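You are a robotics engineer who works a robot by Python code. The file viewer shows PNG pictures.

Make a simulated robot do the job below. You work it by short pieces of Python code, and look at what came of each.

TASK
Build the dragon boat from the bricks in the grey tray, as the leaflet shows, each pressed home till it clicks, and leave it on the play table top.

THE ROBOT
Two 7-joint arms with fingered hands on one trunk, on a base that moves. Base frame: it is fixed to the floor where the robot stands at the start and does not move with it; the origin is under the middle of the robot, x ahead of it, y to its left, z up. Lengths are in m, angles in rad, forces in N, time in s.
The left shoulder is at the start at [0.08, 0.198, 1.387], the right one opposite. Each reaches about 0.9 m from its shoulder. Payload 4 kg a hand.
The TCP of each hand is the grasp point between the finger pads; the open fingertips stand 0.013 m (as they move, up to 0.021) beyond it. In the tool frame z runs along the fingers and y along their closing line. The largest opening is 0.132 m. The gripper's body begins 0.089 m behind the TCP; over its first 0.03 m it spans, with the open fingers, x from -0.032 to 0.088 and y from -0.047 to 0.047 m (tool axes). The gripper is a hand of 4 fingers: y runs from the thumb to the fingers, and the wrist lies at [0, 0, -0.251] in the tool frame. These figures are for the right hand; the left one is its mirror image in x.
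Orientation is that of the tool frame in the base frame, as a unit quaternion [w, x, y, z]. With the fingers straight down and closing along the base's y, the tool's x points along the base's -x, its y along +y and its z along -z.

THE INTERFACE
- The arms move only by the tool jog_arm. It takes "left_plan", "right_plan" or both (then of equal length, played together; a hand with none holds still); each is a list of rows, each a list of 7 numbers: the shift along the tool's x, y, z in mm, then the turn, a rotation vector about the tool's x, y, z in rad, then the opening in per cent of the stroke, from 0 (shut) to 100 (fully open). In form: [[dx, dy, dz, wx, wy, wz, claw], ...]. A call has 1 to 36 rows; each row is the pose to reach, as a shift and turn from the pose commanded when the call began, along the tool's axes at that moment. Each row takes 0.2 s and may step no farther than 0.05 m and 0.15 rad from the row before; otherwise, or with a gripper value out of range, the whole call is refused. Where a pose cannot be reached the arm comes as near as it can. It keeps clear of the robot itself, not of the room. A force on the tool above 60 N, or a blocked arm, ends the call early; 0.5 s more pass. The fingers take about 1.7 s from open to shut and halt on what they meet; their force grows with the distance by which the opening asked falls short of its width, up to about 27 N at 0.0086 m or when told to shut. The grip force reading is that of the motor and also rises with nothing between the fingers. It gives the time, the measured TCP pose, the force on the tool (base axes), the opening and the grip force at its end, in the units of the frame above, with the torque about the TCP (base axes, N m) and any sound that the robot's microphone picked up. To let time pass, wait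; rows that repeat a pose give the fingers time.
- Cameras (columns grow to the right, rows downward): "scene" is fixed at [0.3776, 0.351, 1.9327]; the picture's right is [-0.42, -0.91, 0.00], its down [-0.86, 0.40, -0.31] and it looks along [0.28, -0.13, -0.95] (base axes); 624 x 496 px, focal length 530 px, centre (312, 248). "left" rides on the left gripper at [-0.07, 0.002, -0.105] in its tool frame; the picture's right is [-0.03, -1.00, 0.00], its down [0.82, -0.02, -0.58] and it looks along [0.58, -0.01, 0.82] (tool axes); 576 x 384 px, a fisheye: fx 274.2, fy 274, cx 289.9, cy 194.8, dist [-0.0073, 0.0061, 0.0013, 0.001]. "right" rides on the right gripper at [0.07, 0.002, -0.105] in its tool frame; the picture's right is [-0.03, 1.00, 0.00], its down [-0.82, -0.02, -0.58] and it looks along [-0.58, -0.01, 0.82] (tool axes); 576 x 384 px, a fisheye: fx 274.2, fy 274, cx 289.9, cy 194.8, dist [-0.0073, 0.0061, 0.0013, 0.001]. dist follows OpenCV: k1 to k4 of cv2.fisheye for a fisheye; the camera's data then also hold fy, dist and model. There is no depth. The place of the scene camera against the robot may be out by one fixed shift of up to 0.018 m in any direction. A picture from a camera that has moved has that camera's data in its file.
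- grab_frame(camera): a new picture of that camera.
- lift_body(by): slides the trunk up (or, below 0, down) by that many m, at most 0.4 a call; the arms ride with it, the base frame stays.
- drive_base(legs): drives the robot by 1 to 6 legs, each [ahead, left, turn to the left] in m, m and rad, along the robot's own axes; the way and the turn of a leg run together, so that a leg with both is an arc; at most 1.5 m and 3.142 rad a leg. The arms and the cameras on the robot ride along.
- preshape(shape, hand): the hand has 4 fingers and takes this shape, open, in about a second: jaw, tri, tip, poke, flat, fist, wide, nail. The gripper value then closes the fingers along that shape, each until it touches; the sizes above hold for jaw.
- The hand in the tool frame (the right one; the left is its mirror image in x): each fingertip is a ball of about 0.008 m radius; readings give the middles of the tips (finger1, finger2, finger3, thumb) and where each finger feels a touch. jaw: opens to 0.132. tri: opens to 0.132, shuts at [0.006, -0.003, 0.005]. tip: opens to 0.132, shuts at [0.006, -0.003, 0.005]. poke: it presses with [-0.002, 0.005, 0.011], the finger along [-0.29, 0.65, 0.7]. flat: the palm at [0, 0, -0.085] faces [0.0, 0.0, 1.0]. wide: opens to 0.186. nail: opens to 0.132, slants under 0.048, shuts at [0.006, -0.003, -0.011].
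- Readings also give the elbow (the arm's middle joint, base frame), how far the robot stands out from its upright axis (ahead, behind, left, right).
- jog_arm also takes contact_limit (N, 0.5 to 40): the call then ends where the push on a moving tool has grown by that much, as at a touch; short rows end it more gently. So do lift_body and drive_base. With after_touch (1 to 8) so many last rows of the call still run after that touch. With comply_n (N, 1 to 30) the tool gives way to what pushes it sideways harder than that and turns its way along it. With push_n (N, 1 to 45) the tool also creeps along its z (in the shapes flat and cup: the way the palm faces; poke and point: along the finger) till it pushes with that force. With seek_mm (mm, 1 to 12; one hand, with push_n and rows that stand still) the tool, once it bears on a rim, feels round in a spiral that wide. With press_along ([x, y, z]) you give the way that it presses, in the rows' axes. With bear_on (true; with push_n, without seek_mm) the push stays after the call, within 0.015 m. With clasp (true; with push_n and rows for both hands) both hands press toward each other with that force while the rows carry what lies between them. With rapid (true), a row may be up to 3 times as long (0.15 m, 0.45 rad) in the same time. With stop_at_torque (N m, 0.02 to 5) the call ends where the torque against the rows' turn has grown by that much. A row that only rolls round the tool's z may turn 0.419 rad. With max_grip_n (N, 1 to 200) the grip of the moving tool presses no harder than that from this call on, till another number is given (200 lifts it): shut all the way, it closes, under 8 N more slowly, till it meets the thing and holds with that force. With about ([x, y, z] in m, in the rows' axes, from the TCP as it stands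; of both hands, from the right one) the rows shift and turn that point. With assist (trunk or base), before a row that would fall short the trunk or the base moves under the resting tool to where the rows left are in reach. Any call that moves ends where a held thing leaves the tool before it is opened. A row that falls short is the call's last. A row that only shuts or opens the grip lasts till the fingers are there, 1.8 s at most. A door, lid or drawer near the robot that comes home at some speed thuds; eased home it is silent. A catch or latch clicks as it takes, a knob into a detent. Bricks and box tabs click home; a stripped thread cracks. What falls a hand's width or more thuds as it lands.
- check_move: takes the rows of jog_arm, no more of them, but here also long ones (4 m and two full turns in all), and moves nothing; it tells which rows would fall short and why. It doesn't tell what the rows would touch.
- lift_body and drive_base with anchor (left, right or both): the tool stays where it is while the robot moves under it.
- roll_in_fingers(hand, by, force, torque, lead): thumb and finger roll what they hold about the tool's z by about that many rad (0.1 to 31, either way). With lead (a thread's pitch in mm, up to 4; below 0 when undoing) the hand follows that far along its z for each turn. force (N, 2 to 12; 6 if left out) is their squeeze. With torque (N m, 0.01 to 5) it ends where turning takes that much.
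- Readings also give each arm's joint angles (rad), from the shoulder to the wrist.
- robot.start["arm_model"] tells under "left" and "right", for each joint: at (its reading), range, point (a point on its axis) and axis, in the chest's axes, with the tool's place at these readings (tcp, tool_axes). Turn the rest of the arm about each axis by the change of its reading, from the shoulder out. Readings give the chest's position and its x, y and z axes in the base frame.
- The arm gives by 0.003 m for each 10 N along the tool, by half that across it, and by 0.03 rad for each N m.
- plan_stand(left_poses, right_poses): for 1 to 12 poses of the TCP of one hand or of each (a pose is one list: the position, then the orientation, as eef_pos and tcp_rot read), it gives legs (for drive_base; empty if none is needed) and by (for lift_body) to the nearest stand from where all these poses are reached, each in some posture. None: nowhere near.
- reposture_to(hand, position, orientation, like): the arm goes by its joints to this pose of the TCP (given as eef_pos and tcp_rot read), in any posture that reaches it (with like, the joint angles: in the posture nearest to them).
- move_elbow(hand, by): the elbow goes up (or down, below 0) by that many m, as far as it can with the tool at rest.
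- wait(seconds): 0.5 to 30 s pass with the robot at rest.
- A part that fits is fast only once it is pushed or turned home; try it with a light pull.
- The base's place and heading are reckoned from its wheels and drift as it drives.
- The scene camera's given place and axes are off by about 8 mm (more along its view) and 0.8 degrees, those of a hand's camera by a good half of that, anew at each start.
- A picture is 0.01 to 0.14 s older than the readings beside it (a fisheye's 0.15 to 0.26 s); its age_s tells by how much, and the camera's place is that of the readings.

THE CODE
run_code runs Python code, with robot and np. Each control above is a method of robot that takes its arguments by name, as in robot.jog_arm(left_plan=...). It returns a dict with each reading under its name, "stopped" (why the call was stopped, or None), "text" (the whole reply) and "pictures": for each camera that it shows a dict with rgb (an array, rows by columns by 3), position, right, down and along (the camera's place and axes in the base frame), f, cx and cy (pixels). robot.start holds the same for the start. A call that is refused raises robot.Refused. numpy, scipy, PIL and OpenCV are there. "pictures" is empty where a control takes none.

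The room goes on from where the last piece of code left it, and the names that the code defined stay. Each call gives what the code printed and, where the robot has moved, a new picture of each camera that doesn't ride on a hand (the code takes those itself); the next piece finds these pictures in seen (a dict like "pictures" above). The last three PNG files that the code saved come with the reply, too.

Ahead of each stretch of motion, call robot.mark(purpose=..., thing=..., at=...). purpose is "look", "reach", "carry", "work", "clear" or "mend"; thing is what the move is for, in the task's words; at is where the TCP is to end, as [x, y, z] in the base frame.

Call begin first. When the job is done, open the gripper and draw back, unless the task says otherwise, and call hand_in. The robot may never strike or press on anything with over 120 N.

Request:
begin()

```text
The code runs in /workdir/runs/start0.
clock: 0.0
left_eef_pos: [0.3624, 0.1384, 1.0199]
left_tcp_rot: [0.0, 0.0, 1.0, -0.001]
left_force: [0.3, -0.5, 0.7]
left_moment: [0.0, -0.02, 0.01]
left_finger_gap: 0.1317
left_finger_force: 0.1
left_shape: jaw
left_fingertips: [[-0.0181, 0.0737, 0.005], [0.0177, 0.0745, 0.0047], [0.0181, -0.0748, 0.0054], [-0.0181, -0.0742, 0.0055]]
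left_joint angles: [-0.206, -0.899, 1.545, 1.382, 1.957, 2.742, -2.55]
left_elbow: [0.0763, 0.1984, 1.1725]
right_eef_pos: [0.3736, -0.1088, 1.0425]
right_tcp_rot: [0.0, 0.0, 1.0, 0.0]
right_force: [1.1, -0.3, -0.1]
right_moment: [0.0, 0.03, 0.02]
right_finger_gap: 0.1317
right_finger_force: 0.1
right_shape: jaw
right_fingertips: [[0.0182, 0.0736, 0.0049], [-0.0181, 0.0739, 0.0047], [-0.0174, -0.0738, 0.0048], [0.0176, -0.074, 0.0056]]
right_joint angles: [-0.293, -0.846, 1.635, 1.271, 1.847, 2.861, 0.571]
right_elbow: [0.1011, -0.1892, 1.1829]
trunk travel left (down, up): [-0.796, 0.044]
robot x, y, heading: [0.0004, 0.0013, -0.002]
stands out: [0.458, 0.275, 0.288, 0.302]
chest position: [0.0006, 0.0002, 1.3859]
chest axes: [[1.0, 0.0, -0.0009], [0.0, 1.0, -0.0001], [0.0009, 0.0001, 1.0]]
at 0 s; pictures: scene
```

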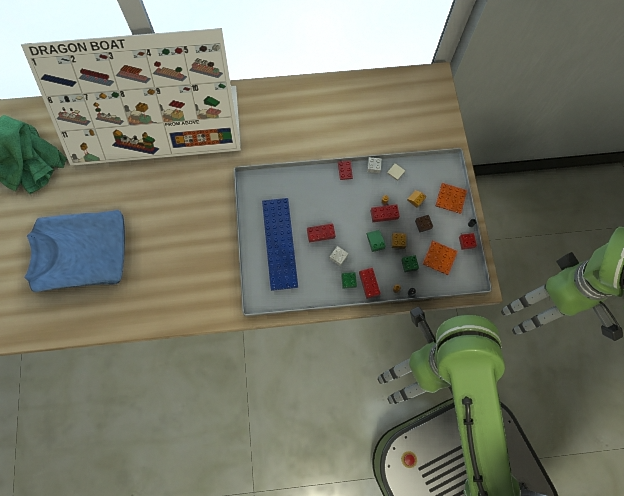

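```python
from PIL import Image
import cv2, os
print(robot.start.keys())
p=robot.start['pictures']['scene']
print({k:v for k,v in p.items() if k!='rgb'})
im=Image.fromarray(p['rgb'])
im.crop((10,20,250,175)).resize((1440,930),Image.LANCZOS).save('leaf.png')
im.crop((225,135,505,325)).resize((1400,950),Image.LANCZOS).save('tray.png')
l=robot.grab_frame(camera='left'); r=robot.grab_frame(camera='right')
print(l.keys())
print(l['text'])
Image.fromarray(np.vstack([l['pictures']['left']['rgb'],r['pictures']['right']['rgb']])).save('hands.png')
print(robot.start['arm_model'])
print([m for m in dir(robot) if not m.startswith('_')])
```

```text
dict_keys(['stopped', 'text', 'clock', 'left_eef_pos', 'left_tcp_rot', 'left_force', 'left_moment', 'left_finger_gap', 'left_finger_force', 'left_shape', 'left_fingertips', 'left_joint angles', 'left_elbow', 'right_eef_pos', 'right_tcp_rot', 'right_force', 'right_moment', 'right_finger_gap', 'right_finger_force', 'right_shape', 'right_fingertips', 'right_joint angles', 'right_elbow', 'trunk travel left (down, up)', 'robot x, y, heading', 'stands out', 'chest position', 'chest axes', 'pictures', 'arm_model'])
{'position': array([0.3776, 0.351 , 1.9327]), 'right': array([-0.4203, -0.9074,  0.    ]), 'down': array([-0.8633,  0.3999, -0.308 ]), 'along': array([ 0.2795, -0.1295, -0.9514]), 'f': 530.3, 'cx': 312.0, 'cy': 248.0, 'age_s': 0.039}
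dict_keys(['stopped', 'text', 'taken', 'pictures'])
taken
{'left': {'at': [-0.20665, -0.89919, 1.54427, 1.3823, 1.95582, 2.74156, -2.55028], 'range': [[-1.8675, 1.8675], [-1.15192, 2.16421], [-0.45379, 1.65806], [0.03491, 2.56563], [-2.86234, 2.86234], [-2.86234, 2.86234], [-3.00197, 3.00197]], 'point': [[0.0786, 0.1975, 0.1003], [0.0787, 0.1975, 0.0002], [-0.0499, 0.2244, -0.1044], [0.0772, 0.1978, -0.2168], [0.1785, 0.1766, -0.206], [0.3607, 0.1384, -0.1144], [0.3608, 0.1384, -0.1844]], 'axis': [[-0.0009, -0.0001, 1.0], [-0.2052, -0.9787, -0.0002], [-0.2052, -0.9787, -0.0002], [-0.2052, -0.9787, -0.0002], [-0.8781, 0.1842, -0.4416], [-0.7194, 0.483, 0.4993], [-0.0013, -0.0001, 1.0]], 'slides': [False, False, False, False, False, False, False], 'tcp': [0.3611, 0.1384, -0.3657], 'tool_axes': [[-1.0, 0.0004, -0.0013], [0.0004, 1.0, 0.0001], [0.0013, 0.0001, -1.0]]}, 'right': {'at': [-0.29391, -0.84648, 1.63572, 1.27112, 1.84691, 2.8599, 0.5702], 'range': [[-1.8675, 1.8675], [-1.15192, 2.16421], [-0.45379, 1.65806], [0.03491, 2.56563], [-2.86234, 2.86234], [-2.86234, 2.86234], [-3.00197, 3.00197]], 'point': [[0.0786, -0.1976, 0.1003], [0.0787, -0.1976, 0.0002], [-0.0416, -0.234, -0.1112], [0.0969, -0.1921, -0.2038], [0.1956, -0.1623, -0.1896], [0.3707, -0.1092, -0.0918], [0.3708, -0.1092, -0.1618]], 'axis': [[0.0009, 0.0001, -1.0], [0.2898, -0.9571, 0.0002], [0.2898, -0.9571, 0.0002], [0.2898, -0.9571, 0.0002], [0.8442, 0.2557, 0.4711], [0.7295, 0.4674, -0.4993], [0.0011, 0.0001, -1.0]], 'slides': [False, False, False, False, False, False, False], 'tcp': [0.371, -0.1092, -0.3432], 'tool_axes': [[-1.0, 0.0, -0.0011], [0.0, 1.0, 0.0001], [0.0011, 0.0001, -1.0]]}}
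['Refused', 'start']
at 0 s; pictures: leaf.png, tray.png, hands.png
```

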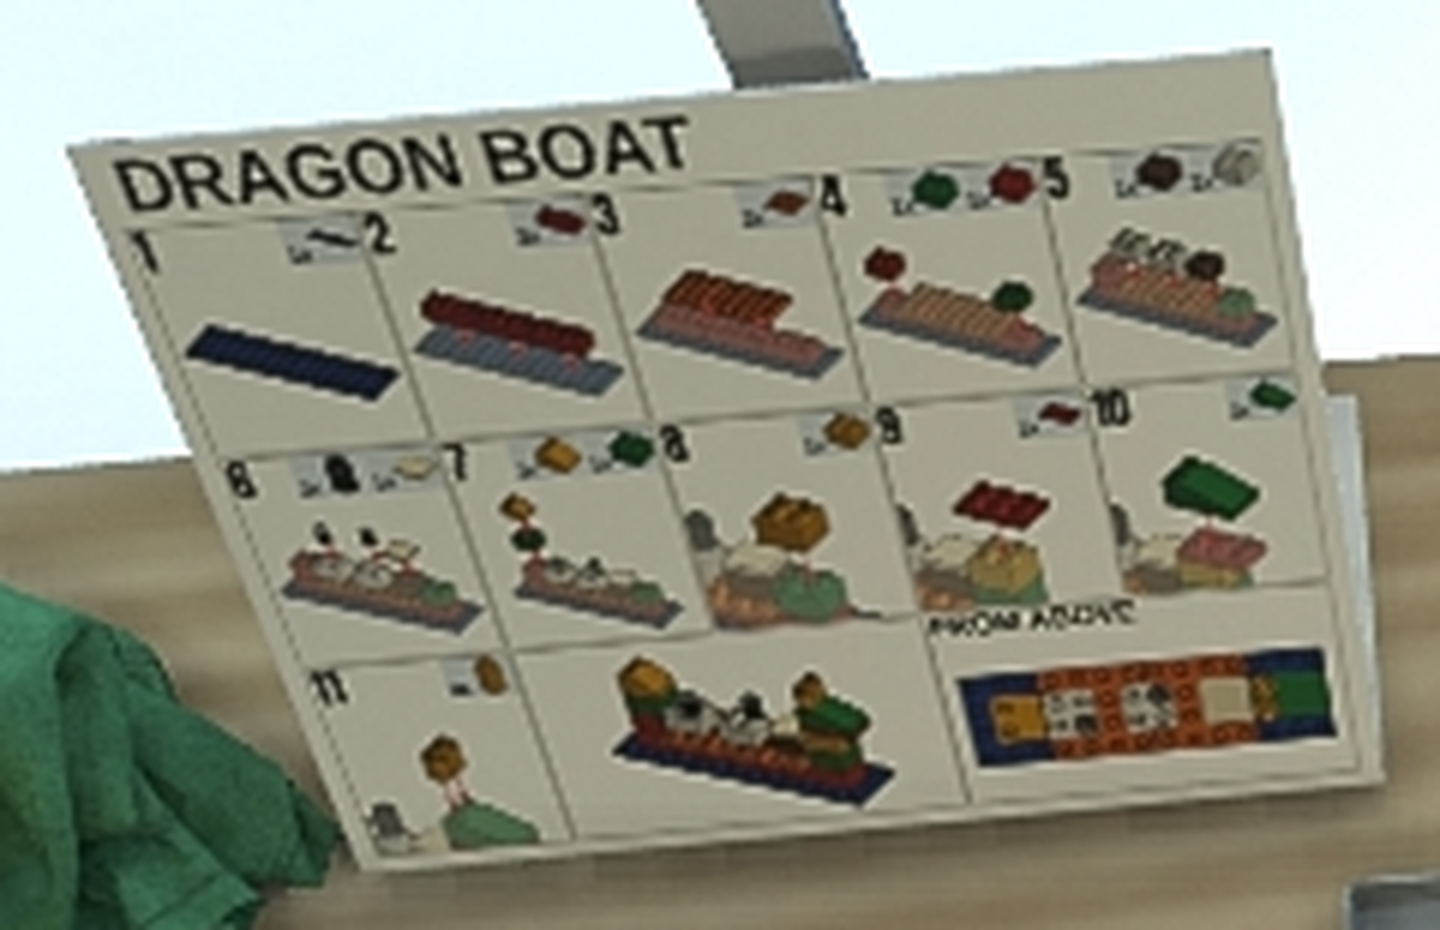

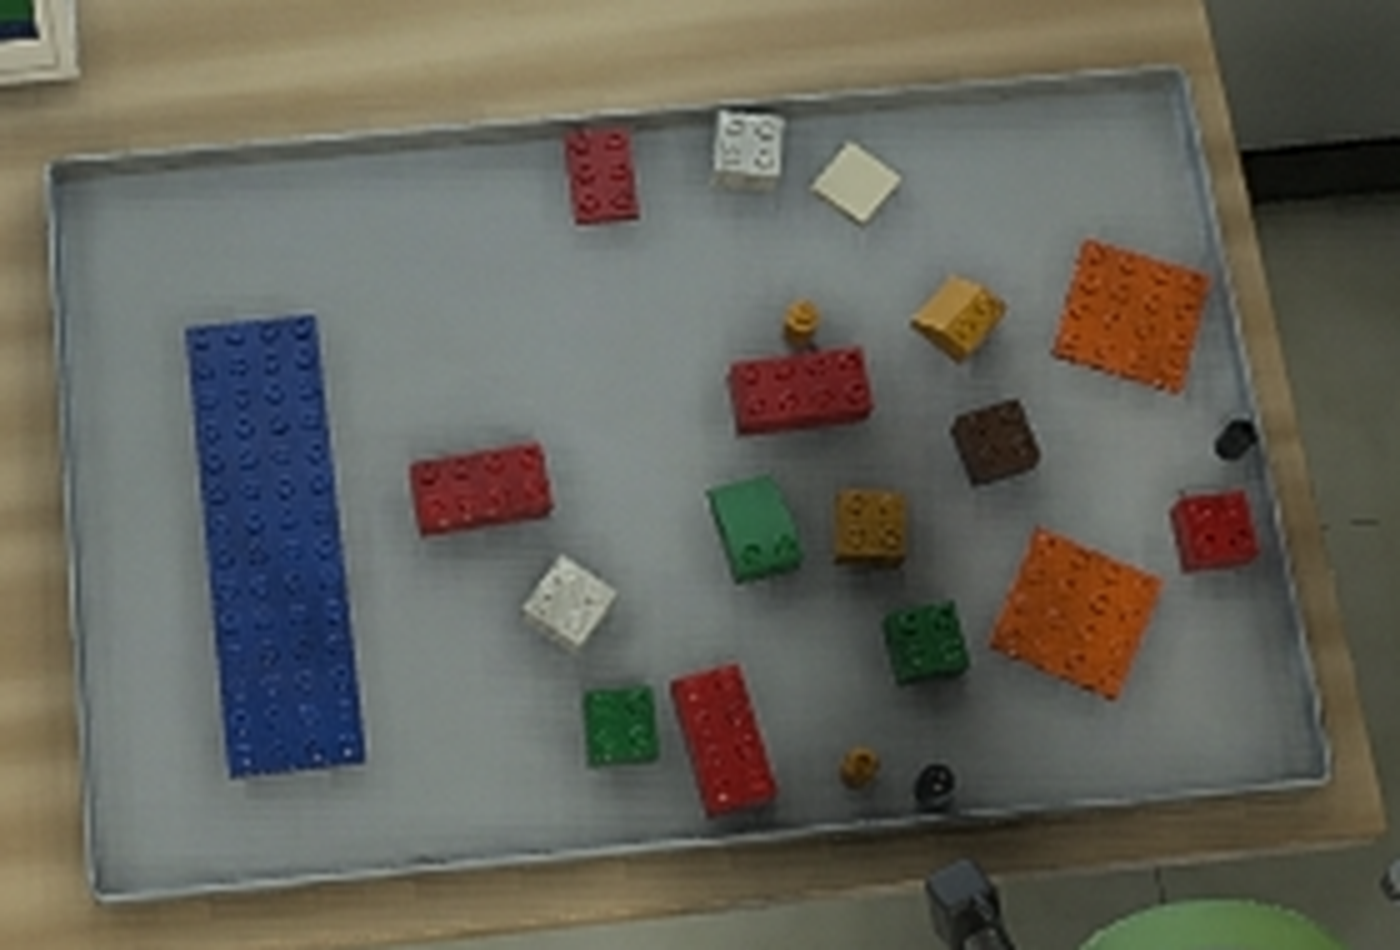

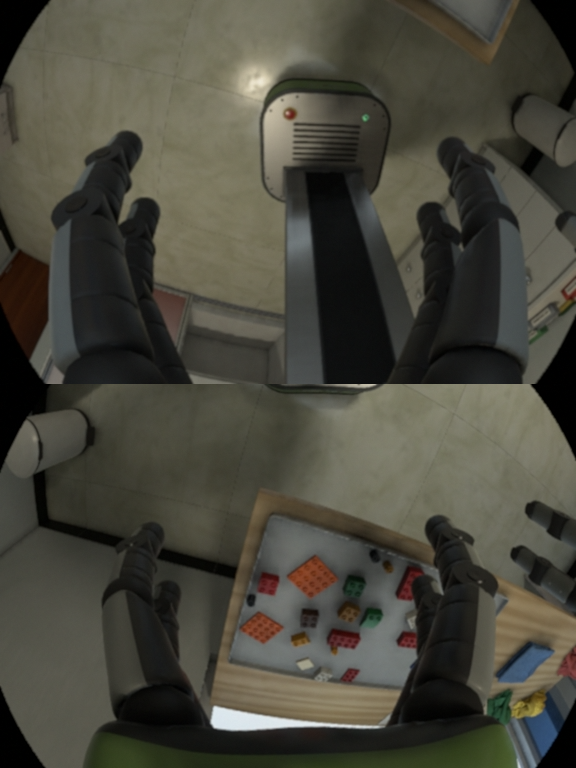

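```python
from scipy.spatial.transform import Rotation as Rot
from scipy.optimize import least_squares
np.set_printoptions(precision=4,suppress=True,linewidth=160)
S0=robot.start['pictures']['scene']; R0=r['pictures']['right']; L0=l['pictures']['left']
print({k:v for k,v in R0.items() if k!='rgb'})
print({k:v for k,v in L0.items() if k!='rgb'})
def camR(c): return np.array([c['right'],c['down'],c['along']]).T
def ray(c,uv):
    uv=np.atleast_2d(np.array(uv,float))
    x=(uv[:,0]-c['cx'])/c['f']; y=(uv[:,1]-c['cy'])/c.get('fy',c['f'])
    if 'dist' in c:
        k=c['dist']; td=np.hypot(x,y); t=td.copy()
        for _ in range(10):
            t=td/(1+k[0]*t**2+k[1]*t**4+k[2]*t**6+k[3]*t**8)
        s=np.sin(t)/np.maximum(td,1e-9)
        d=np.stack([x*s,y*s,np.cos(t)],1)
    else:
        d=np.stack([x,y,np.ones_like(x)],1); d/=np.linalg.norm(d,axis=1)[:,None]
    return d@camR(c).T
def proj(c,P):
    P=np.atleast_2d(np.array(P,float)); q=(P-c['position'])@camR(c)
    if 'dist' in c:
        k=c['dist']; rr=np.hypot(q[:,0],q[:,1]); t=np.arctan2(rr,q[:,2])
        td=t*(1+k[0]*t**2+k[1]*t**4+k[2]*t**6+k[3]*t**8); s=td/np.maximum(rr,1e-9)
        x=q[:,0]*s;y=q[:,1]*s
    else:
        x=q[:,0]/q[:,2];y=q[:,1]/q[:,2]
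    return np.stack([c['cx']+c['f']*x,c['cy']+c.get('fy',c['f'])*y],1)
def onz(c,uv,z):
    d=ray(c,uv); t=(z-c['position'][2])/d[:,2]
    return c['position']+d*t[:,None]
def tri(obs):
    A=np.zeros((3,3));b=np.zeros(3)
    for c,uv in obs:
        d=ray(c,uv)[0]; M=np.eye(3)-np.outer(d,d); A+=M; b+=M@c['position']
    P=np.linalg.solve(A,b)
    return P,[np.round(proj(c,P)[0]-uv,1) for c,uv in obs]
def T(u,v): return (225+u/5-0.5,135+v/5-0.5)
for n,a,b in [('orange1',T(1075,612),(313,577-384)),('orange2',T(1130,315),(263,628-384)),('tile',T(856,182),(305,665-384)),('corner',(501,303),(260,489-384))]:
    print(n,tri([(S0,a),(R0,b)]))
Image.fromarray(R0['rgb']).crop((190,90,576,350)).resize((386*4,260*4),Image.LANCZOS).save('a.png')
```

```text
{'position': array([ 0.3039, -0.1061,  1.1479]), 'right': array([ 0.025 ,  0.9997, -0.0013]), 'down': array([ 0.8165, -0.0197,  0.5771]), 'along': array([ 0.5769, -0.0155, -0.8167]), 'f': 274.2, 'cx': 289.9, 'cy': 194.8, 'fy': 274.0, 'dist': array([-0.0073,  0.0061,  0.0013,  0.001 ]), 'model': 'fisheye', 'age_s': 0.215}
{'position': array([0.432 , 0.1404, 1.1242]), 'right': array([ 0.0247, -0.9997, -0.0005]), 'down': array([-0.8151, -0.0204,  0.579 ]), 'along': array([-0.5789, -0.0139, -0.8153]), 'f': 274.2, 'cx': 289.9, 'cy': 194.8, 'fy': 274.0, 'dist': array([-0.0073,  0.0061,  0.0013,  0.001 ]), 'model': 'fisheye', 'age_s': 0.206}
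orange1 (array([ 0.5814, -0.0718,  0.7491]), [array([ 0.2, -0.5]), array([ 0.4, -0.6])])
orange2 (array([ 0.701 , -0.169 ,  0.7546]), [array([ 0.8, -1.1]), array([ 1.2, -0.9])])
tile (array([ 0.8176, -0.0809,  0.7619]), [array([ 1.2, -1.6]), array([ 1.6, -1.2])])
corner (array([ 0.4281, -0.1576,  0.7181]), [array([-0. , -0.4]), array([ 0.2, -0.5])])
at 0 s; pictures: a.png
```

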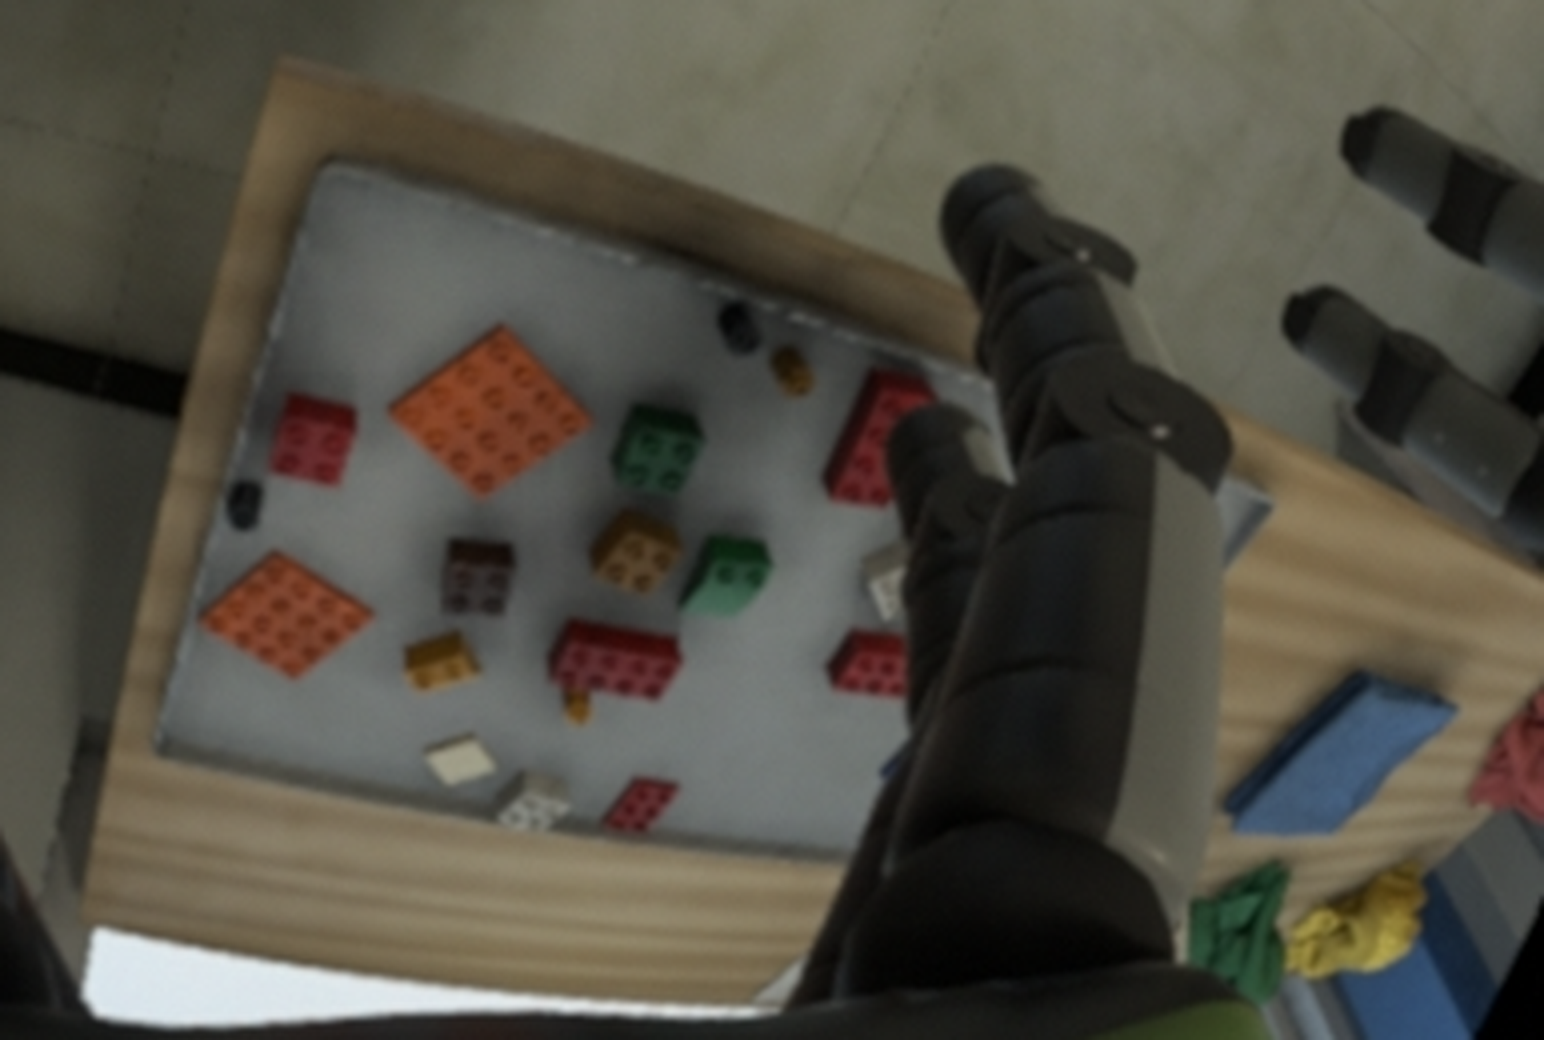

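```python
zt=0.74
for n,uv in [('tab FR',(501,303)),('tab FL',(0,354)),('tab BR',(450,62)),('tab BL',(0,99)),('tray FL',T(97,900)),('tray FR',T(1330,778)),('tray BR',T(1185,68)),('tray BL',T(48,163)),('leaf BL',(70,165)),('leaf BR',(240,150)),('shirt FR',(123,282)),('shirt BR',(123,211)),('blue1',T(186,328)),('blue2',T(316,315)),('blue3',T(366,763)),('blue4',T(230,777))]:
    print(n,onz(S0,uv,zt)[0])
# rectified top view
def ortho(c,z,x0,x1,y0,y1,res,org=np.zeros(2),ang=0):
    xs=np.arange(x1,x0,-res); ys=np.arange(y1,y0,-res)
    X,Y=np.meshgrid(xs,ys,indexing='ij')
    ca,sa=np.cos(ang),np.sin(ang)
    P=np.stack([org[0]+ca*X-sa*Y,org[1]+sa*X+ca*Y,np.full_like(X,z)],-1).reshape(-1,3)
    uv=proj(c,P).reshape(X.shape+(2,)).astype(np.float32)
    return cv2.remap(c['rgb'],uv[...,0],uv[...,1],cv2.INTER_CUBIC)
Image.fromarray(ortho(S0,zt,-0.1,1.4,-0.5,1.0,0.0015)).save('a.png')
# leaflet rectified
src=np.float32([[10+68/6,20+146/6],[10+1270/6,20+48/6],[10+1381/6,20+778/6],[10+362/6,20+868/6]])-0.5
M=cv2.getPerspectiveTransform(src,np.float32([[0,0],[1480,0],[1480,1050],[0,1050]]))
Image.fromarray(cv2.warpPerspective(S0['rgb'],M,(1480,1050),flags=cv2.INTER_LANCZOS4)).save('b.png')
```

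```text
tab FR [ 0.4263 -0.148   0.74  ]
tab FL [0.7947 0.9212 0.74  ]
tab BR [ 1.0464 -0.3644  0.74  ]
tab BL [1.4386 0.7537 0.74  ]
tray FL [0.6489 0.3958 0.74  ]
tray FR [ 0.4625 -0.1418  0.74  ]
tray BR [ 0.8097 -0.264   0.74  ]
tray BL [1.0013 0.2756 0.74  ]
leaf BL [1.1784 0.6442 0.74  ]
leaf BR [1.0391 0.2441 0.74  ]
shirt FR [0.8369 0.6206 0.74  ]
shirt BR [1.0055 0.5639 0.74  ]
blue1 [0.8907 0.2483 0.74  ]
blue2 [0.8704 0.188  0.74  ]
blue3 [0.6558 0.2585 0.74  ]
blue4 [0.6761 0.3181 0.74  ]
at 0 s; pictures: a.png, b.png
```

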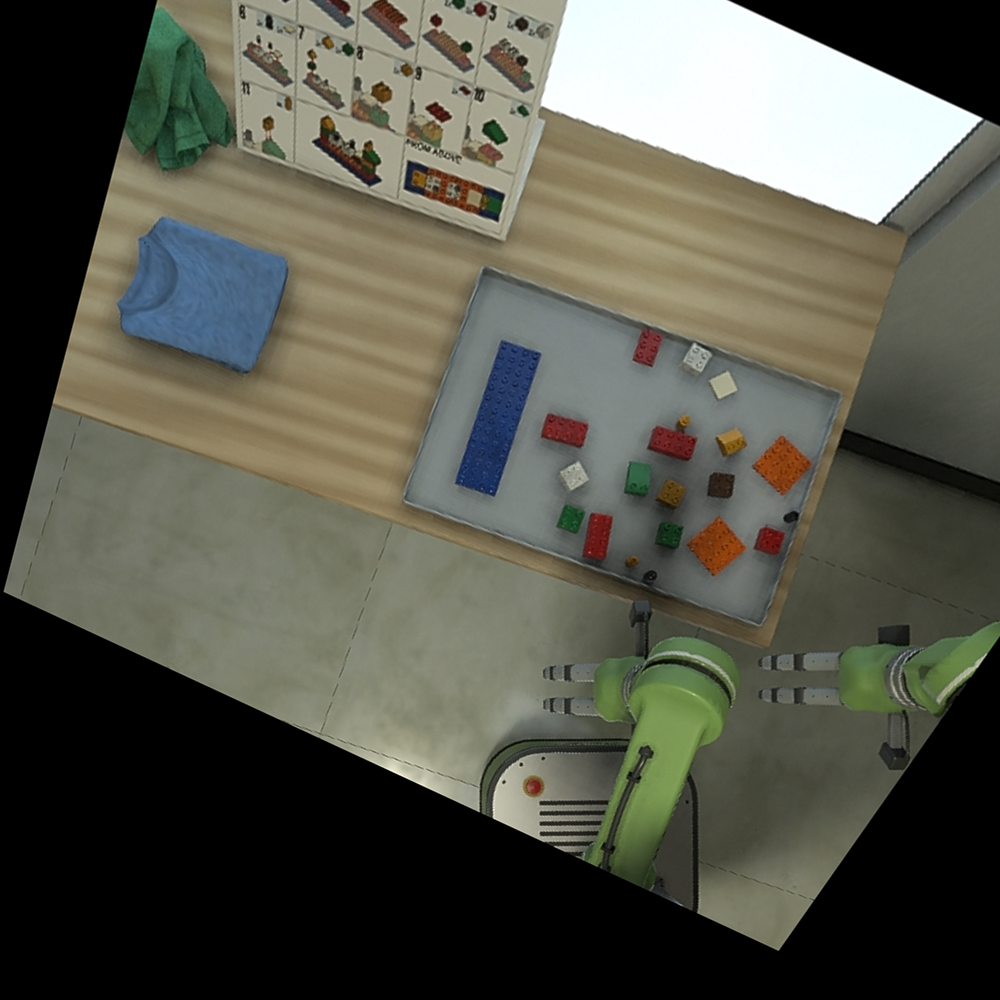

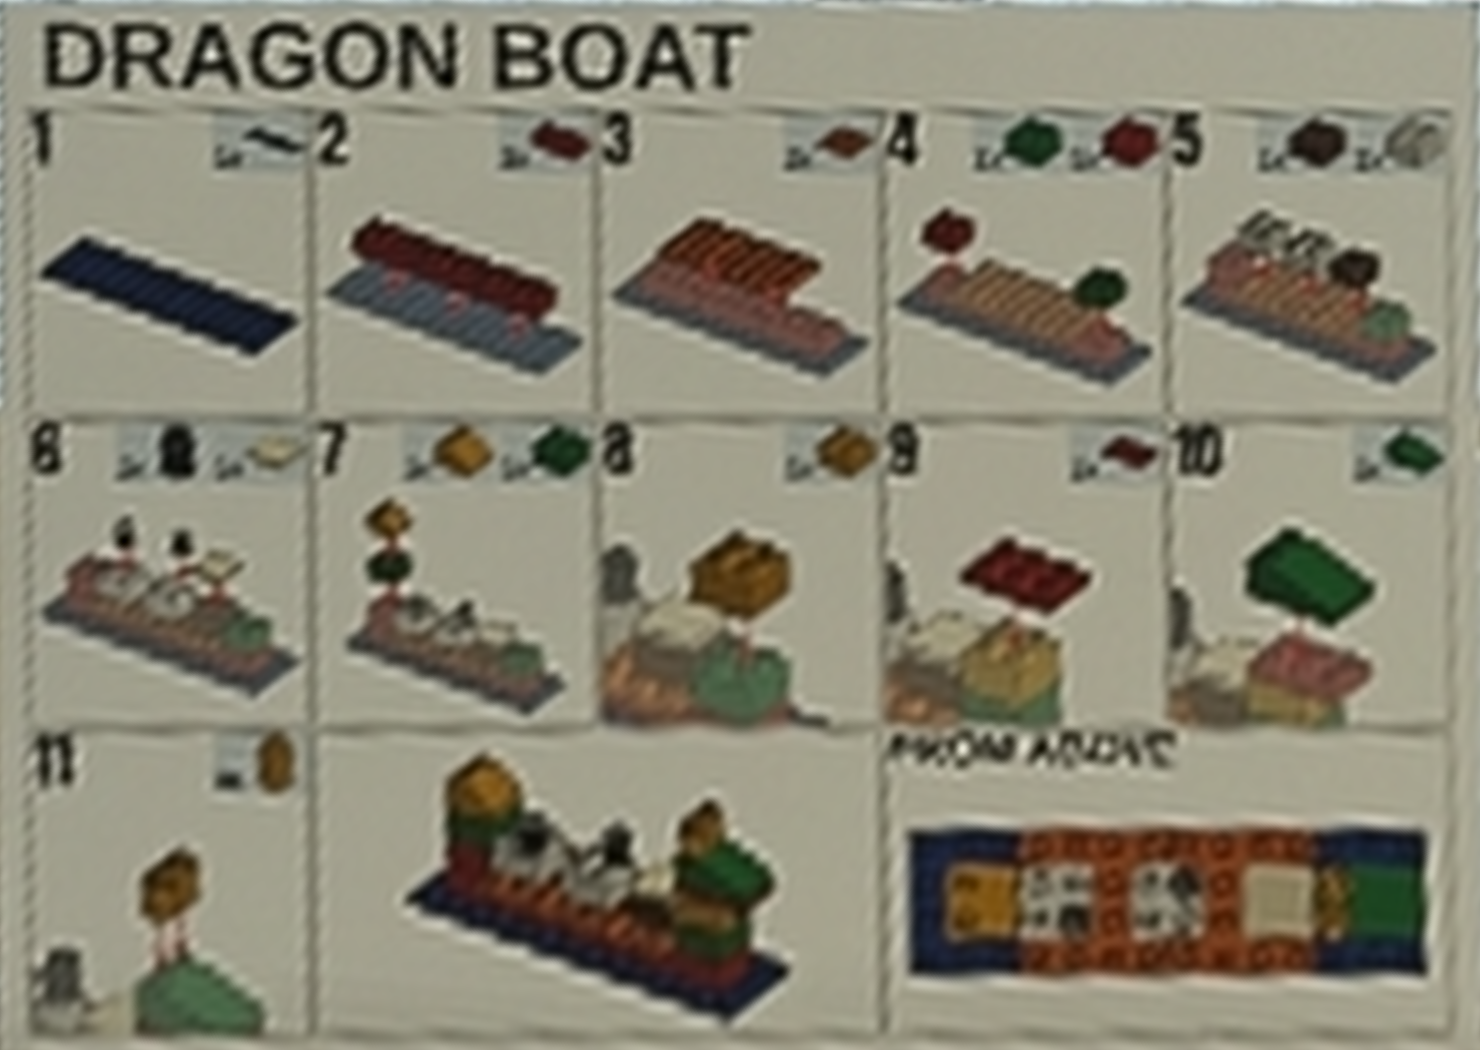

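```python
AM=robot.start['arm_model']
def fk(hand,q,full=False):
    m=AM[hand]; Rr=np.eye(3); t=np.zeros(3); pts=[]
    for i in range(7):
        a=np.array(m['axis'][i]); a=a/np.linalg.norm(a); p=np.array(m['point'][i])
        pts.append(Rr@p+t)
        Ri=Rot.from_rotvec(a*(q[i]-m['at'][i])).as_matrix()
        t=Rr@(p-Ri@p)+t; Rr=Rr@Ri
    P=Rr@np.array(m['tcp'])+t; O=Rr@np.array(m['tool_axes']).T
    return (P,O,np.array(pts)) if full else (P,O)
def ik(hand,P,O,q0):
    rg=np.array(AM[hand]['range']); q0=np.clip(q0,rg[:,0]+0.051,rg[:,1]-0.051)
    def f(q):
        p,o=fk(hand,q); return np.r_[(p-P)*100,Rot.from_matrix(o@O.T).as_rotvec()*20,(q-q0)*0.02]
    s=least_squares(f,q0,bounds=(rg[:,0]+0.05,rg[:,1]-0.05)); return s.x,np.linalg.norm(s.fun[:6])
def Rz(a): return Rot.from_euler('z',a).as_matrix()
DOWN=np.diag([-1.,1,-1])
ANG=np.arctan2(-0.3258,0.9455); ORG=np.array([0.4263,-0.148,0])
def t2b(p): return ORG+Rz(ANG)@np.array(p,float)
def b2t(p): return Rz(ANG).T@(np.array(p,float)-ORG)
parts={'blue':(275,545),'redA':(482,487),'redB':(800,388),'redC':(724,738),'or1':(1075,612),'or2':(1130,315),'red22':(1215,527),'greenA':(621,724),'greenB':(926,637),'whiteA':(568,597),'whiteB':(750,143),'brown':(996,437),'blackA':(936,783),'blackB':(1237,436),'tile':(856,182),'yslope':(960,314),'gold':(871,522),'red23':(602,174),'gslope':(757,525),'coneA':(801,318),'coneB':(860,764)}
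PT={k:b2t(onz(S0,T(*v),0.755)[0]) for k,v in parts.items()}
for k,v in PT.items(): print(k,v)
print(np.degrees(ANG),'robot in table frame',b2t([0,0,0]))
for uv in [(123,282),(123,211),(70,165),(240,150),T(97,900),T(48,163)]: print(b2t(onz(S0,uv,zt)[0]))
tg=[(0.37,0.33),(0.38,0.25),(0.28,0.07),(0.06,0.22),(0.18,0.03),(0.06,0.70),(0.30,0.70),(0.18,0.70)]
for bu,bv,cz in [(-0.30,0.57,1.25),(-0.30,0.57,1.15),(-0.24,0.57,1.25),(-0.24,0.57,1.15),(-0.24,0.57,1.32)]:
    print('stand',bu,bv,cz)
    for u,v in tg:
        q,e=ik('right',np.array([u-bu,v-bv,0.75-cz]),DOWN,np.array([0,0,1,1,1.5,1.8,0.5]))
        print('  ',u,v,round(e,2),np.round(q,2),np.round(fk('right',q,True)[2][3]+[0,0,cz],2))
```

```text
blue [0.1895 0.4916 0.755 ]
redA [0.2083 0.3921 0.755 ]
redB [0.2427 0.2358 0.755 ]
redC [0.0759 0.2951 0.755 ]
or1 [0.119  0.1248 0.755 ]
or2 [0.264  0.0722 0.755 ]
red22 [0.1535 0.0521 0.755 ]
greenA [0.0872 0.3411 0.755 ]
greenB [0.1141 0.1955 0.755 ]
whiteA [0.1502 0.3581 0.755 ]
whiteB [0.3736 0.2416 0.755 ]
brown [0.2085 0.1469 0.755 ]
blackA [0.0451 0.202  0.755 ]
blackB [0.1974 0.033  0.755 ]
tile [0.3473 0.1929 0.755 ]
yslope [0.2728 0.1536 0.755 ]
gold [0.1724 0.2123 0.755 ]
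red23 [0.3643 0.3162 0.755 ]
gslope [0.1763 0.2658 0.755 ]
coneA [0.2785 0.2301 0.755 ]
coneB [0.0574 0.235  0.755 ]
-19.012905807944104 robot in table frame [-0.4513  0.001   0.    ]
[0.1378 0.8604 0.74  ]
[0.3156 0.8618 0.74  ]
[0.453 0.994 0.74 ]
[0.4516 0.5703 0.74  ]
[0.0333 0.5866 0.74  ]
[0.4056 0.5878 0.74  ]
stand -0.3 0.57 1.25
   0.37 0.33 0.0 [0.07 0.99 0.01 0.38 2.65 1.64 1.01] [ 0.38 -0.22  1.1 ]
   0.38 0.25 0.99 [ 0.2   1.18 -0.21  0.33  2.71  1.5   0.94] [ 0.39 -0.26  1.12]
   0.28 0.07 0.0 [0.54 0.86 0.15 0.41 2.62 1.71 0.51] [ 0.33 -0.35  1.08]
   0.06 0.22 0.0 [ 0.5  -0.56  1.    1.35  2.34  2.24  0.27] [ 0.09 -0.2   0.97]
   0.18 0.03 0.0 [0.71 0.38 0.59 0.63 2.51 1.95 0.23] [ 0.25 -0.34  1.03]
   0.06 0.7 0.0 [-0.86 -0.04  0.71  1.11  2.35  2.23  1.64] [ 0.16 -0.1   0.97]
   0.3 0.7 1.12 [-0.56  1.18 -0.21  0.33  2.71  1.49  1.7 ] [ 0.34 -0.03  1.12]
   0.18 0.7 0.0 [-0.68  0.36  0.53  0.77  2.47  2.02  1.58] [ 0.24 -0.06  1.01]
stand -0.3 0.57 1.15
   0.37 0.33 0.0 [0.07 0.77 0.41 0.52 2.43 2.1  0.78] [ 0.36 -0.22  1.  ]
   0.38 0.25 0.0 [0.2  0.96 0.22 0.43 2.49 1.97 0.72] [ 0.38 -0.26  1.02]
   0.28 0.07 0.0 [0.54 0.7  0.5  0.51 2.42 2.12 0.3 ] [ 0.32 -0.34  0.99]
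   0.06 0.22 0.0 [ 0.5  -0.72  1.41  1.27  2.1   2.58  0.03] [ 0.1  -0.21  0.92]
   0.18 0.03 0.0 [0.71 0.33 0.85 0.64 2.3  2.3  0.03] [ 0.25 -0.34  0.96]
   0.06 0.7 0.0 [-0.86 -0.06  0.93  1.15  1.98  2.72  1.27] [ 0.17 -0.09  0.9 ]
   0.3 0.7 0.0 [-0.56  1.    0.16  0.45  2.5   1.97  1.49] [ 0.34 -0.03  1.02]
   0.18 0.7 0.0 [-0.68  0.33  0.71  0.86  2.2   2.44  1.32] [ 0.25 -0.06  0.94]
stand -0.24 0.57 1.25
   0.37 0.33 0.0 [0.08 0.43 0.52 0.66 2.5  1.95 0.85] [ 0.3  -0.22  1.03]
   0.38 0.25 0.0 [0.22 0.57 0.41 0.56 2.54 1.87 0.75] [ 0.32 -0.25  1.05]
   0.28 0.07 0.0 [0.6  0.43 0.54 0.61 2.51 1.93 0.34] [ 0.27 -0.33  1.03]
   0.06 0.22 0.0 [ 0.6  -0.75  1.    1.53  2.35  2.23  0.17] [ 0.05 -0.18  0.97]
   0.18 0.03 0.0 [0.79 0.13 0.77 0.76 2.45 2.05 0.09] [ 0.2  -0.32  1.01]
   0.06 0.7 0.0 [-0.98 -0.18  0.74  1.25  2.31  2.29  1.72] [ 0.13 -0.12  0.96]
   0.3 0.7 0.0 [-0.62  0.67  0.3   0.56  2.56  1.84  1.61] [ 0.29 -0.05  1.05]
   0.18 0.7 0.0 [-0.77  0.13  0.65  0.94  2.4   2.14  1.6 ] [ 0.2  -0.08  0.99]
stand -0.24 0.57 1.15
   0.37 0.33 0.0 [0.08 0.38 0.75 0.71 2.28 2.33 0.63] [ 0.31 -0.22  0.95]
   0.38 0.25 0.0 [0.22 0.5  0.66 0.63 2.33 2.25 0.54] [ 0.32 -0.25  0.97]
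   0.28 0.07 0.0 [0.6  0.37 0.8  0.64 2.31 2.29 0.14] [ 0.27 -0.33  0.96]
   0.06 0.22 0.0 [ 0.6  -0.94  1.41  1.49  2.1   2.57 -0.08] [ 0.06 -0.18  0.92]
   0.18 0.03 0.0 [ 0.79  0.08  1.07  0.72  2.24  2.38 -0.11] [ 0.21 -0.33  0.95]
   0.06 0.7 0.0 [-0.98 -0.22  1.01  1.26  1.89  2.81  1.3 ] [ 0.14 -0.11  0.89]
   0.3 0.7 0.0 [-0.62  0.59  0.52  0.68  2.33  2.25  1.38] [ 0.29 -0.05  0.97]
   0.18 0.7 0.0 [-0.77  0.12  0.83  1.02  2.09  2.59  1.28] [ 0.21 -0.07  0.92]
stand -0.24 0.57 1.32
   0.37 0.33 0.0 [0.08 0.57 0.28 0.53 2.65 1.65 1.  ] [ 0.32 -0.22  1.09]
   0.38 0.25 0.0 [0.22 0.81 0.06 0.41 2.7  1.52 0.9 ] [ 0.34 -0.26  1.12]
   0.28 0.07 0.0 [0.6  0.58 0.29 0.5  2.65 1.63 0.48] [ 0.28 -0.34  1.1 ]
   0.06 0.22 0.0 [ 0.6  -0.67  0.85  1.41  2.51  1.95  0.33] [ 0.05 -0.18  1.03]
   0.18 0.03 0.0 [0.79 0.22 0.57 0.68 2.59 1.79 0.23] [ 0.21 -0.33  1.06]
   0.06 0.7 0.0 [-0.98 -0.14  0.65  1.11  2.5   1.97  1.9 ] [ 0.13 -0.12  1.02]
   0.3 0.7 0.17 [-0.62  1.06 -0.21  0.33  2.75  1.38  1.8 ] [ 0.32 -0.03  1.15]
   0.18 0.7 0.0 [-0.77  0.2   0.51  0.81  2.56  1.85  1.75] [ 0.2  -0.08  1.05]
at 0 s; pictures: none, as the robot has not moved
```

```python
import pickle, time
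LOG=[]; PICS={}
ST=dict(robot.start)
def upd(res,show=True):
    global ST
    ST={**ST,**{k:v for k,v in res.items() if k!='pictures'}}
    if show: brief(res)
    return res
def brief(res,h='right'):
    txt=res['text'].split('\n')
    skip=('left_','right_joint','right_elbow','trunk travel','robot x','stands out','chest','right_shape','right_tcp_rot','right_eef_pos')
    print(' | '.join(t for t in txt if not t.startswith(skip)))
    P,O=pose(h); print('   tcp(table)',b2t(P),'yaw',round(np.degrees(yaw_of(O)),2),'zaxis',O[:,2],'q',ST['right_joint angles'])
def q2R(q): return Rot.from_quat([q[1],q[2],q[3],q[0]]).as_matrix()
def R2q(R): q=Rot.from_matrix(R).as_quat(); return [q[3],q[0],q[1],q[2]]
def pose(h='right'): return np.array(ST[h+'_eef_pos'],float),q2R(ST[h+'_tcp_rot'])
def Od(yaw): return Rz(ANG+yaw)@DOWN    # yaw in table frame
def yaw_of(O):
    v=-O[:,0]; return (np.arctan2(v[1],v[0])-ANG+np.pi)%(2*np.pi)-np.pi
def snap(name,cam='right'):
    c=robot.grab_frame(camera=cam)['pictures'][cam]
    c=dict(c)
    if cam!='scene': c['P'],c['O']=pose(cam); c['tips']=np.array(ST[cam+'_fingertips']); c['gap']=ST[cam+'_finger_gap']
    PICS[name]=c; return c
def show(c,fn='a.png',box=None,s=2,gain=1.0):
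    im=Image.fromarray(np.clip(c['rgb'].astype(float)*gain,0,255).astype(np.uint8))
    if box: im=im.crop(box)
    im.resize((int(im.width*s),int(im.height*s)),Image.BICUBIC).save(fn)
goal=t2b([-0.275,0.57,0])[:2]; th=ANG
V=np.array([[np.sin(th)/th,-(1-np.cos(th))/th],[(1-np.cos(th))/th,np.sin(th)/th]])
ab=np.linalg.solve(V,goal); print(goal,ab)
robot.mark(purpose='reach',thing='blue base plate',at=list(t2b([0.10,0.46,0.88])))
res=upd(robot.drive_base(legs=[[float(ab[0]),float(ab[1]),float(th)]]))
print(res['text'])
print(b2t([*ST['robot x, y, heading'][:2],0]))
c=snap('d0'); show(c,'a.png',gain=1.3); c=snap('d0l','left'); show(c,'b.png',gain=1.3)
```

```text
[0.352  0.4805] [0.269  0.5345]
clock: 3.9 | right_force: [0.2, -0.6, 0.3] | right_moment: [-0.02, 0.0, -0.02] | right_finger_gap: 0.1317 | right_finger_force: 0.1 | right_fingertips: [[0.0182, 0.0736, 0.0049], [-0.0181, 0.0739, 0.0047], [-0.0174, -0.0738, 0.0048], [0.0176, -0.074, 0.0056]]
   tcp(table) [0.1006 0.4639 1.043 ] yaw 1.52 zaxis [-0.002   0.0003 -1.    ] q [-0.293, -0.846, 1.639, 1.267, 1.847, 2.861, 0.569]
clock: 3.9
left_eef_pos: [0.7377, 0.4971, 1.0205]
left_tcp_rot: [-0.001, 0.154, 0.988, 0.001]
left_force: [-0.5, 0.1, 0.1]
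left_moment: [0.04, 0.0, -0.02]
left_finger_gap: 0.1317
left_finger_force: 0.1
left_shape: jaw
left_fingertips: [[-0.0181, 0.0737, 0.005], [0.0177, 0.0745, 0.0047], [0.0181, -0.0748, 0.0054], [-0.0181, -0.0742, 0.0055]]
left_joint angles: [-0.206, -0.899, 1.545, 1.381, 1.957, 2.742, -2.552]
left_elbow: [0.4856, 0.6391, 1.1688]
right_eef_pos: [0.6725, 0.2578, 1.043]
right_tcp_rot: [-0.001, 0.152, 0.988, 0.0]
right_force: [0.2, -0.6, 0.3]
right_moment: [-0.02, 0.0, -0.02]
right_finger_gap: 0.1317
right_finger_force: 0.1
right_shape: jaw
right_fingertips: [[0.0182, 0.0736, 0.0049], [-0.0181, 0.0739, 0.0047], [-0.0174, -0.0738, 0.0048], [0.0176, -0.074, 0.0056]]
right_joint angles: [-0.293, -0.846, 1.639, 1.267, 1.847, 2.861, 0.569]
right_elbow: [0.3829, 0.2609, 1.1818]
trunk travel left (down, up): [-0.796, 0.044]
robot x, y, heading: [0.3491, 0.4727, -0.308]
stands out: [0.458, 0.275, 0.289, 0.302]
chest position: [0.3513, 0.4757, 1.387]
chest axes: [[0.953, -0.303, -0.0014], [0.303, 0.953, -0.0007], [0.0016, 0.0002, 1.0]]
[-0.2752  0.5617  0.    ]
at 4 s; pictures: scene, a.png, b.png
```

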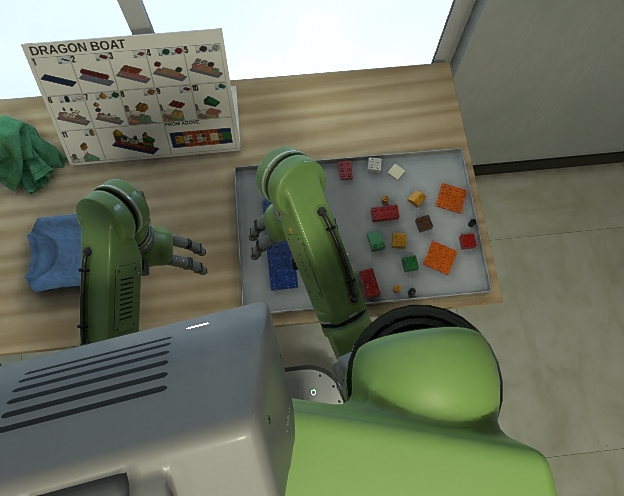

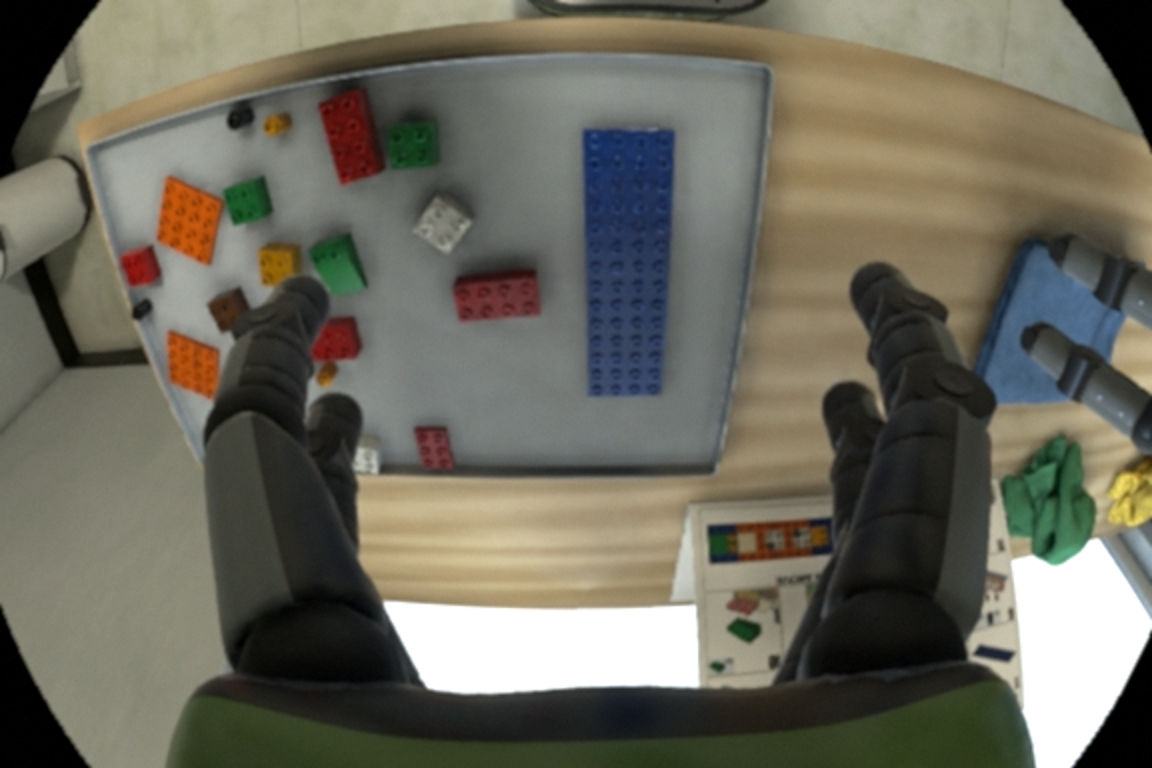

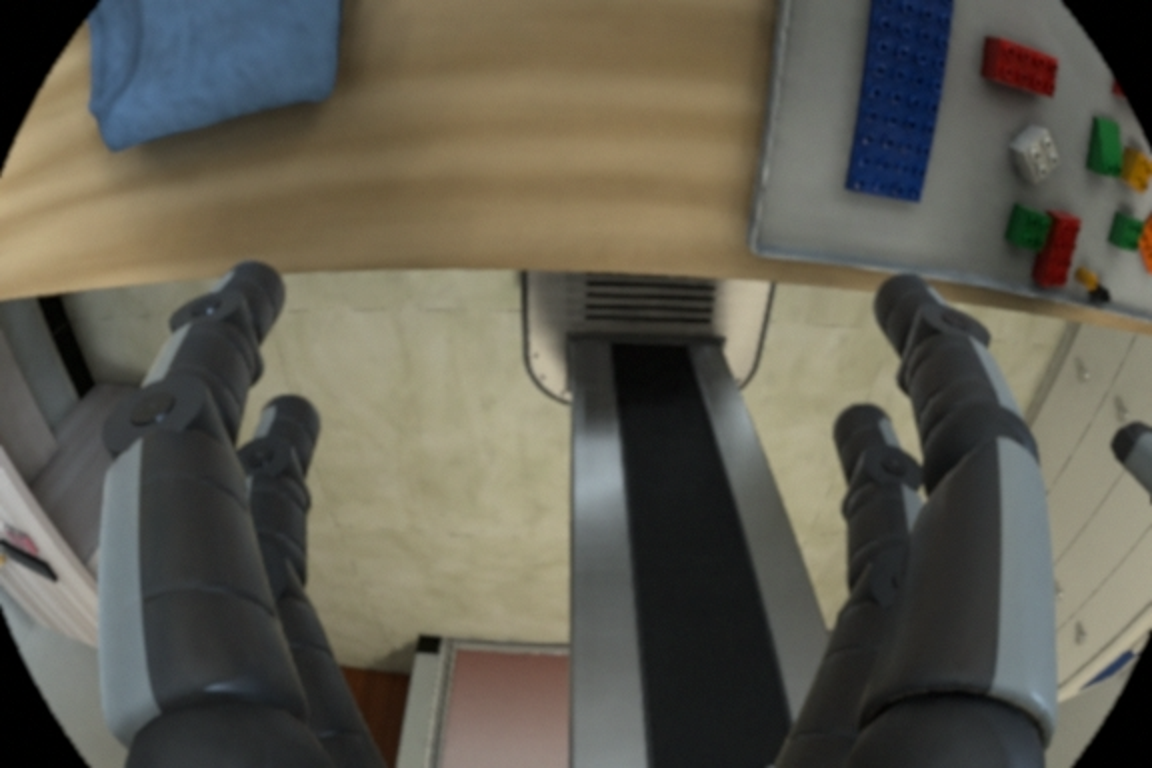

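```python
res=upd(robot.lift_body(by=-0.16))
c=snap('d1'); show(c,'a.png',gain=1.2)
print(ST['left_eef_pos'],b2t(ST['left_eef_pos']),ST['chest position'])
show(PICS['d0'],'b.png',box=(40,30,360,250),s=4.5,gain=1.2)
```

```text
clock: 6.2 | right_force: [1.5, -0.7, -0.1] | right_moment: [0.0, -0.05, 0.04] | right_finger_gap: 0.1317 | right_finger_force: 0.0 | right_fingertips: [[0.0182, 0.0736, 0.0049], [-0.0181, 0.0739, 0.0047], [-0.0174, -0.0738, 0.0048], [0.0176, -0.074, 0.0056]]
   tcp(table) [0.0998 0.4635 0.8824] yaw 1.52 zaxis [-0.002   0.0003 -1.    ] q [-0.295, -0.829, 1.602, 1.29, 1.829, 2.88, 0.552]
[0.7374, 0.4974, 0.8615] [0.0839 0.7115 0.8615] [0.3505, 0.4741, 1.2308]
at 6 s; pictures: scene, a.png, b.png
```

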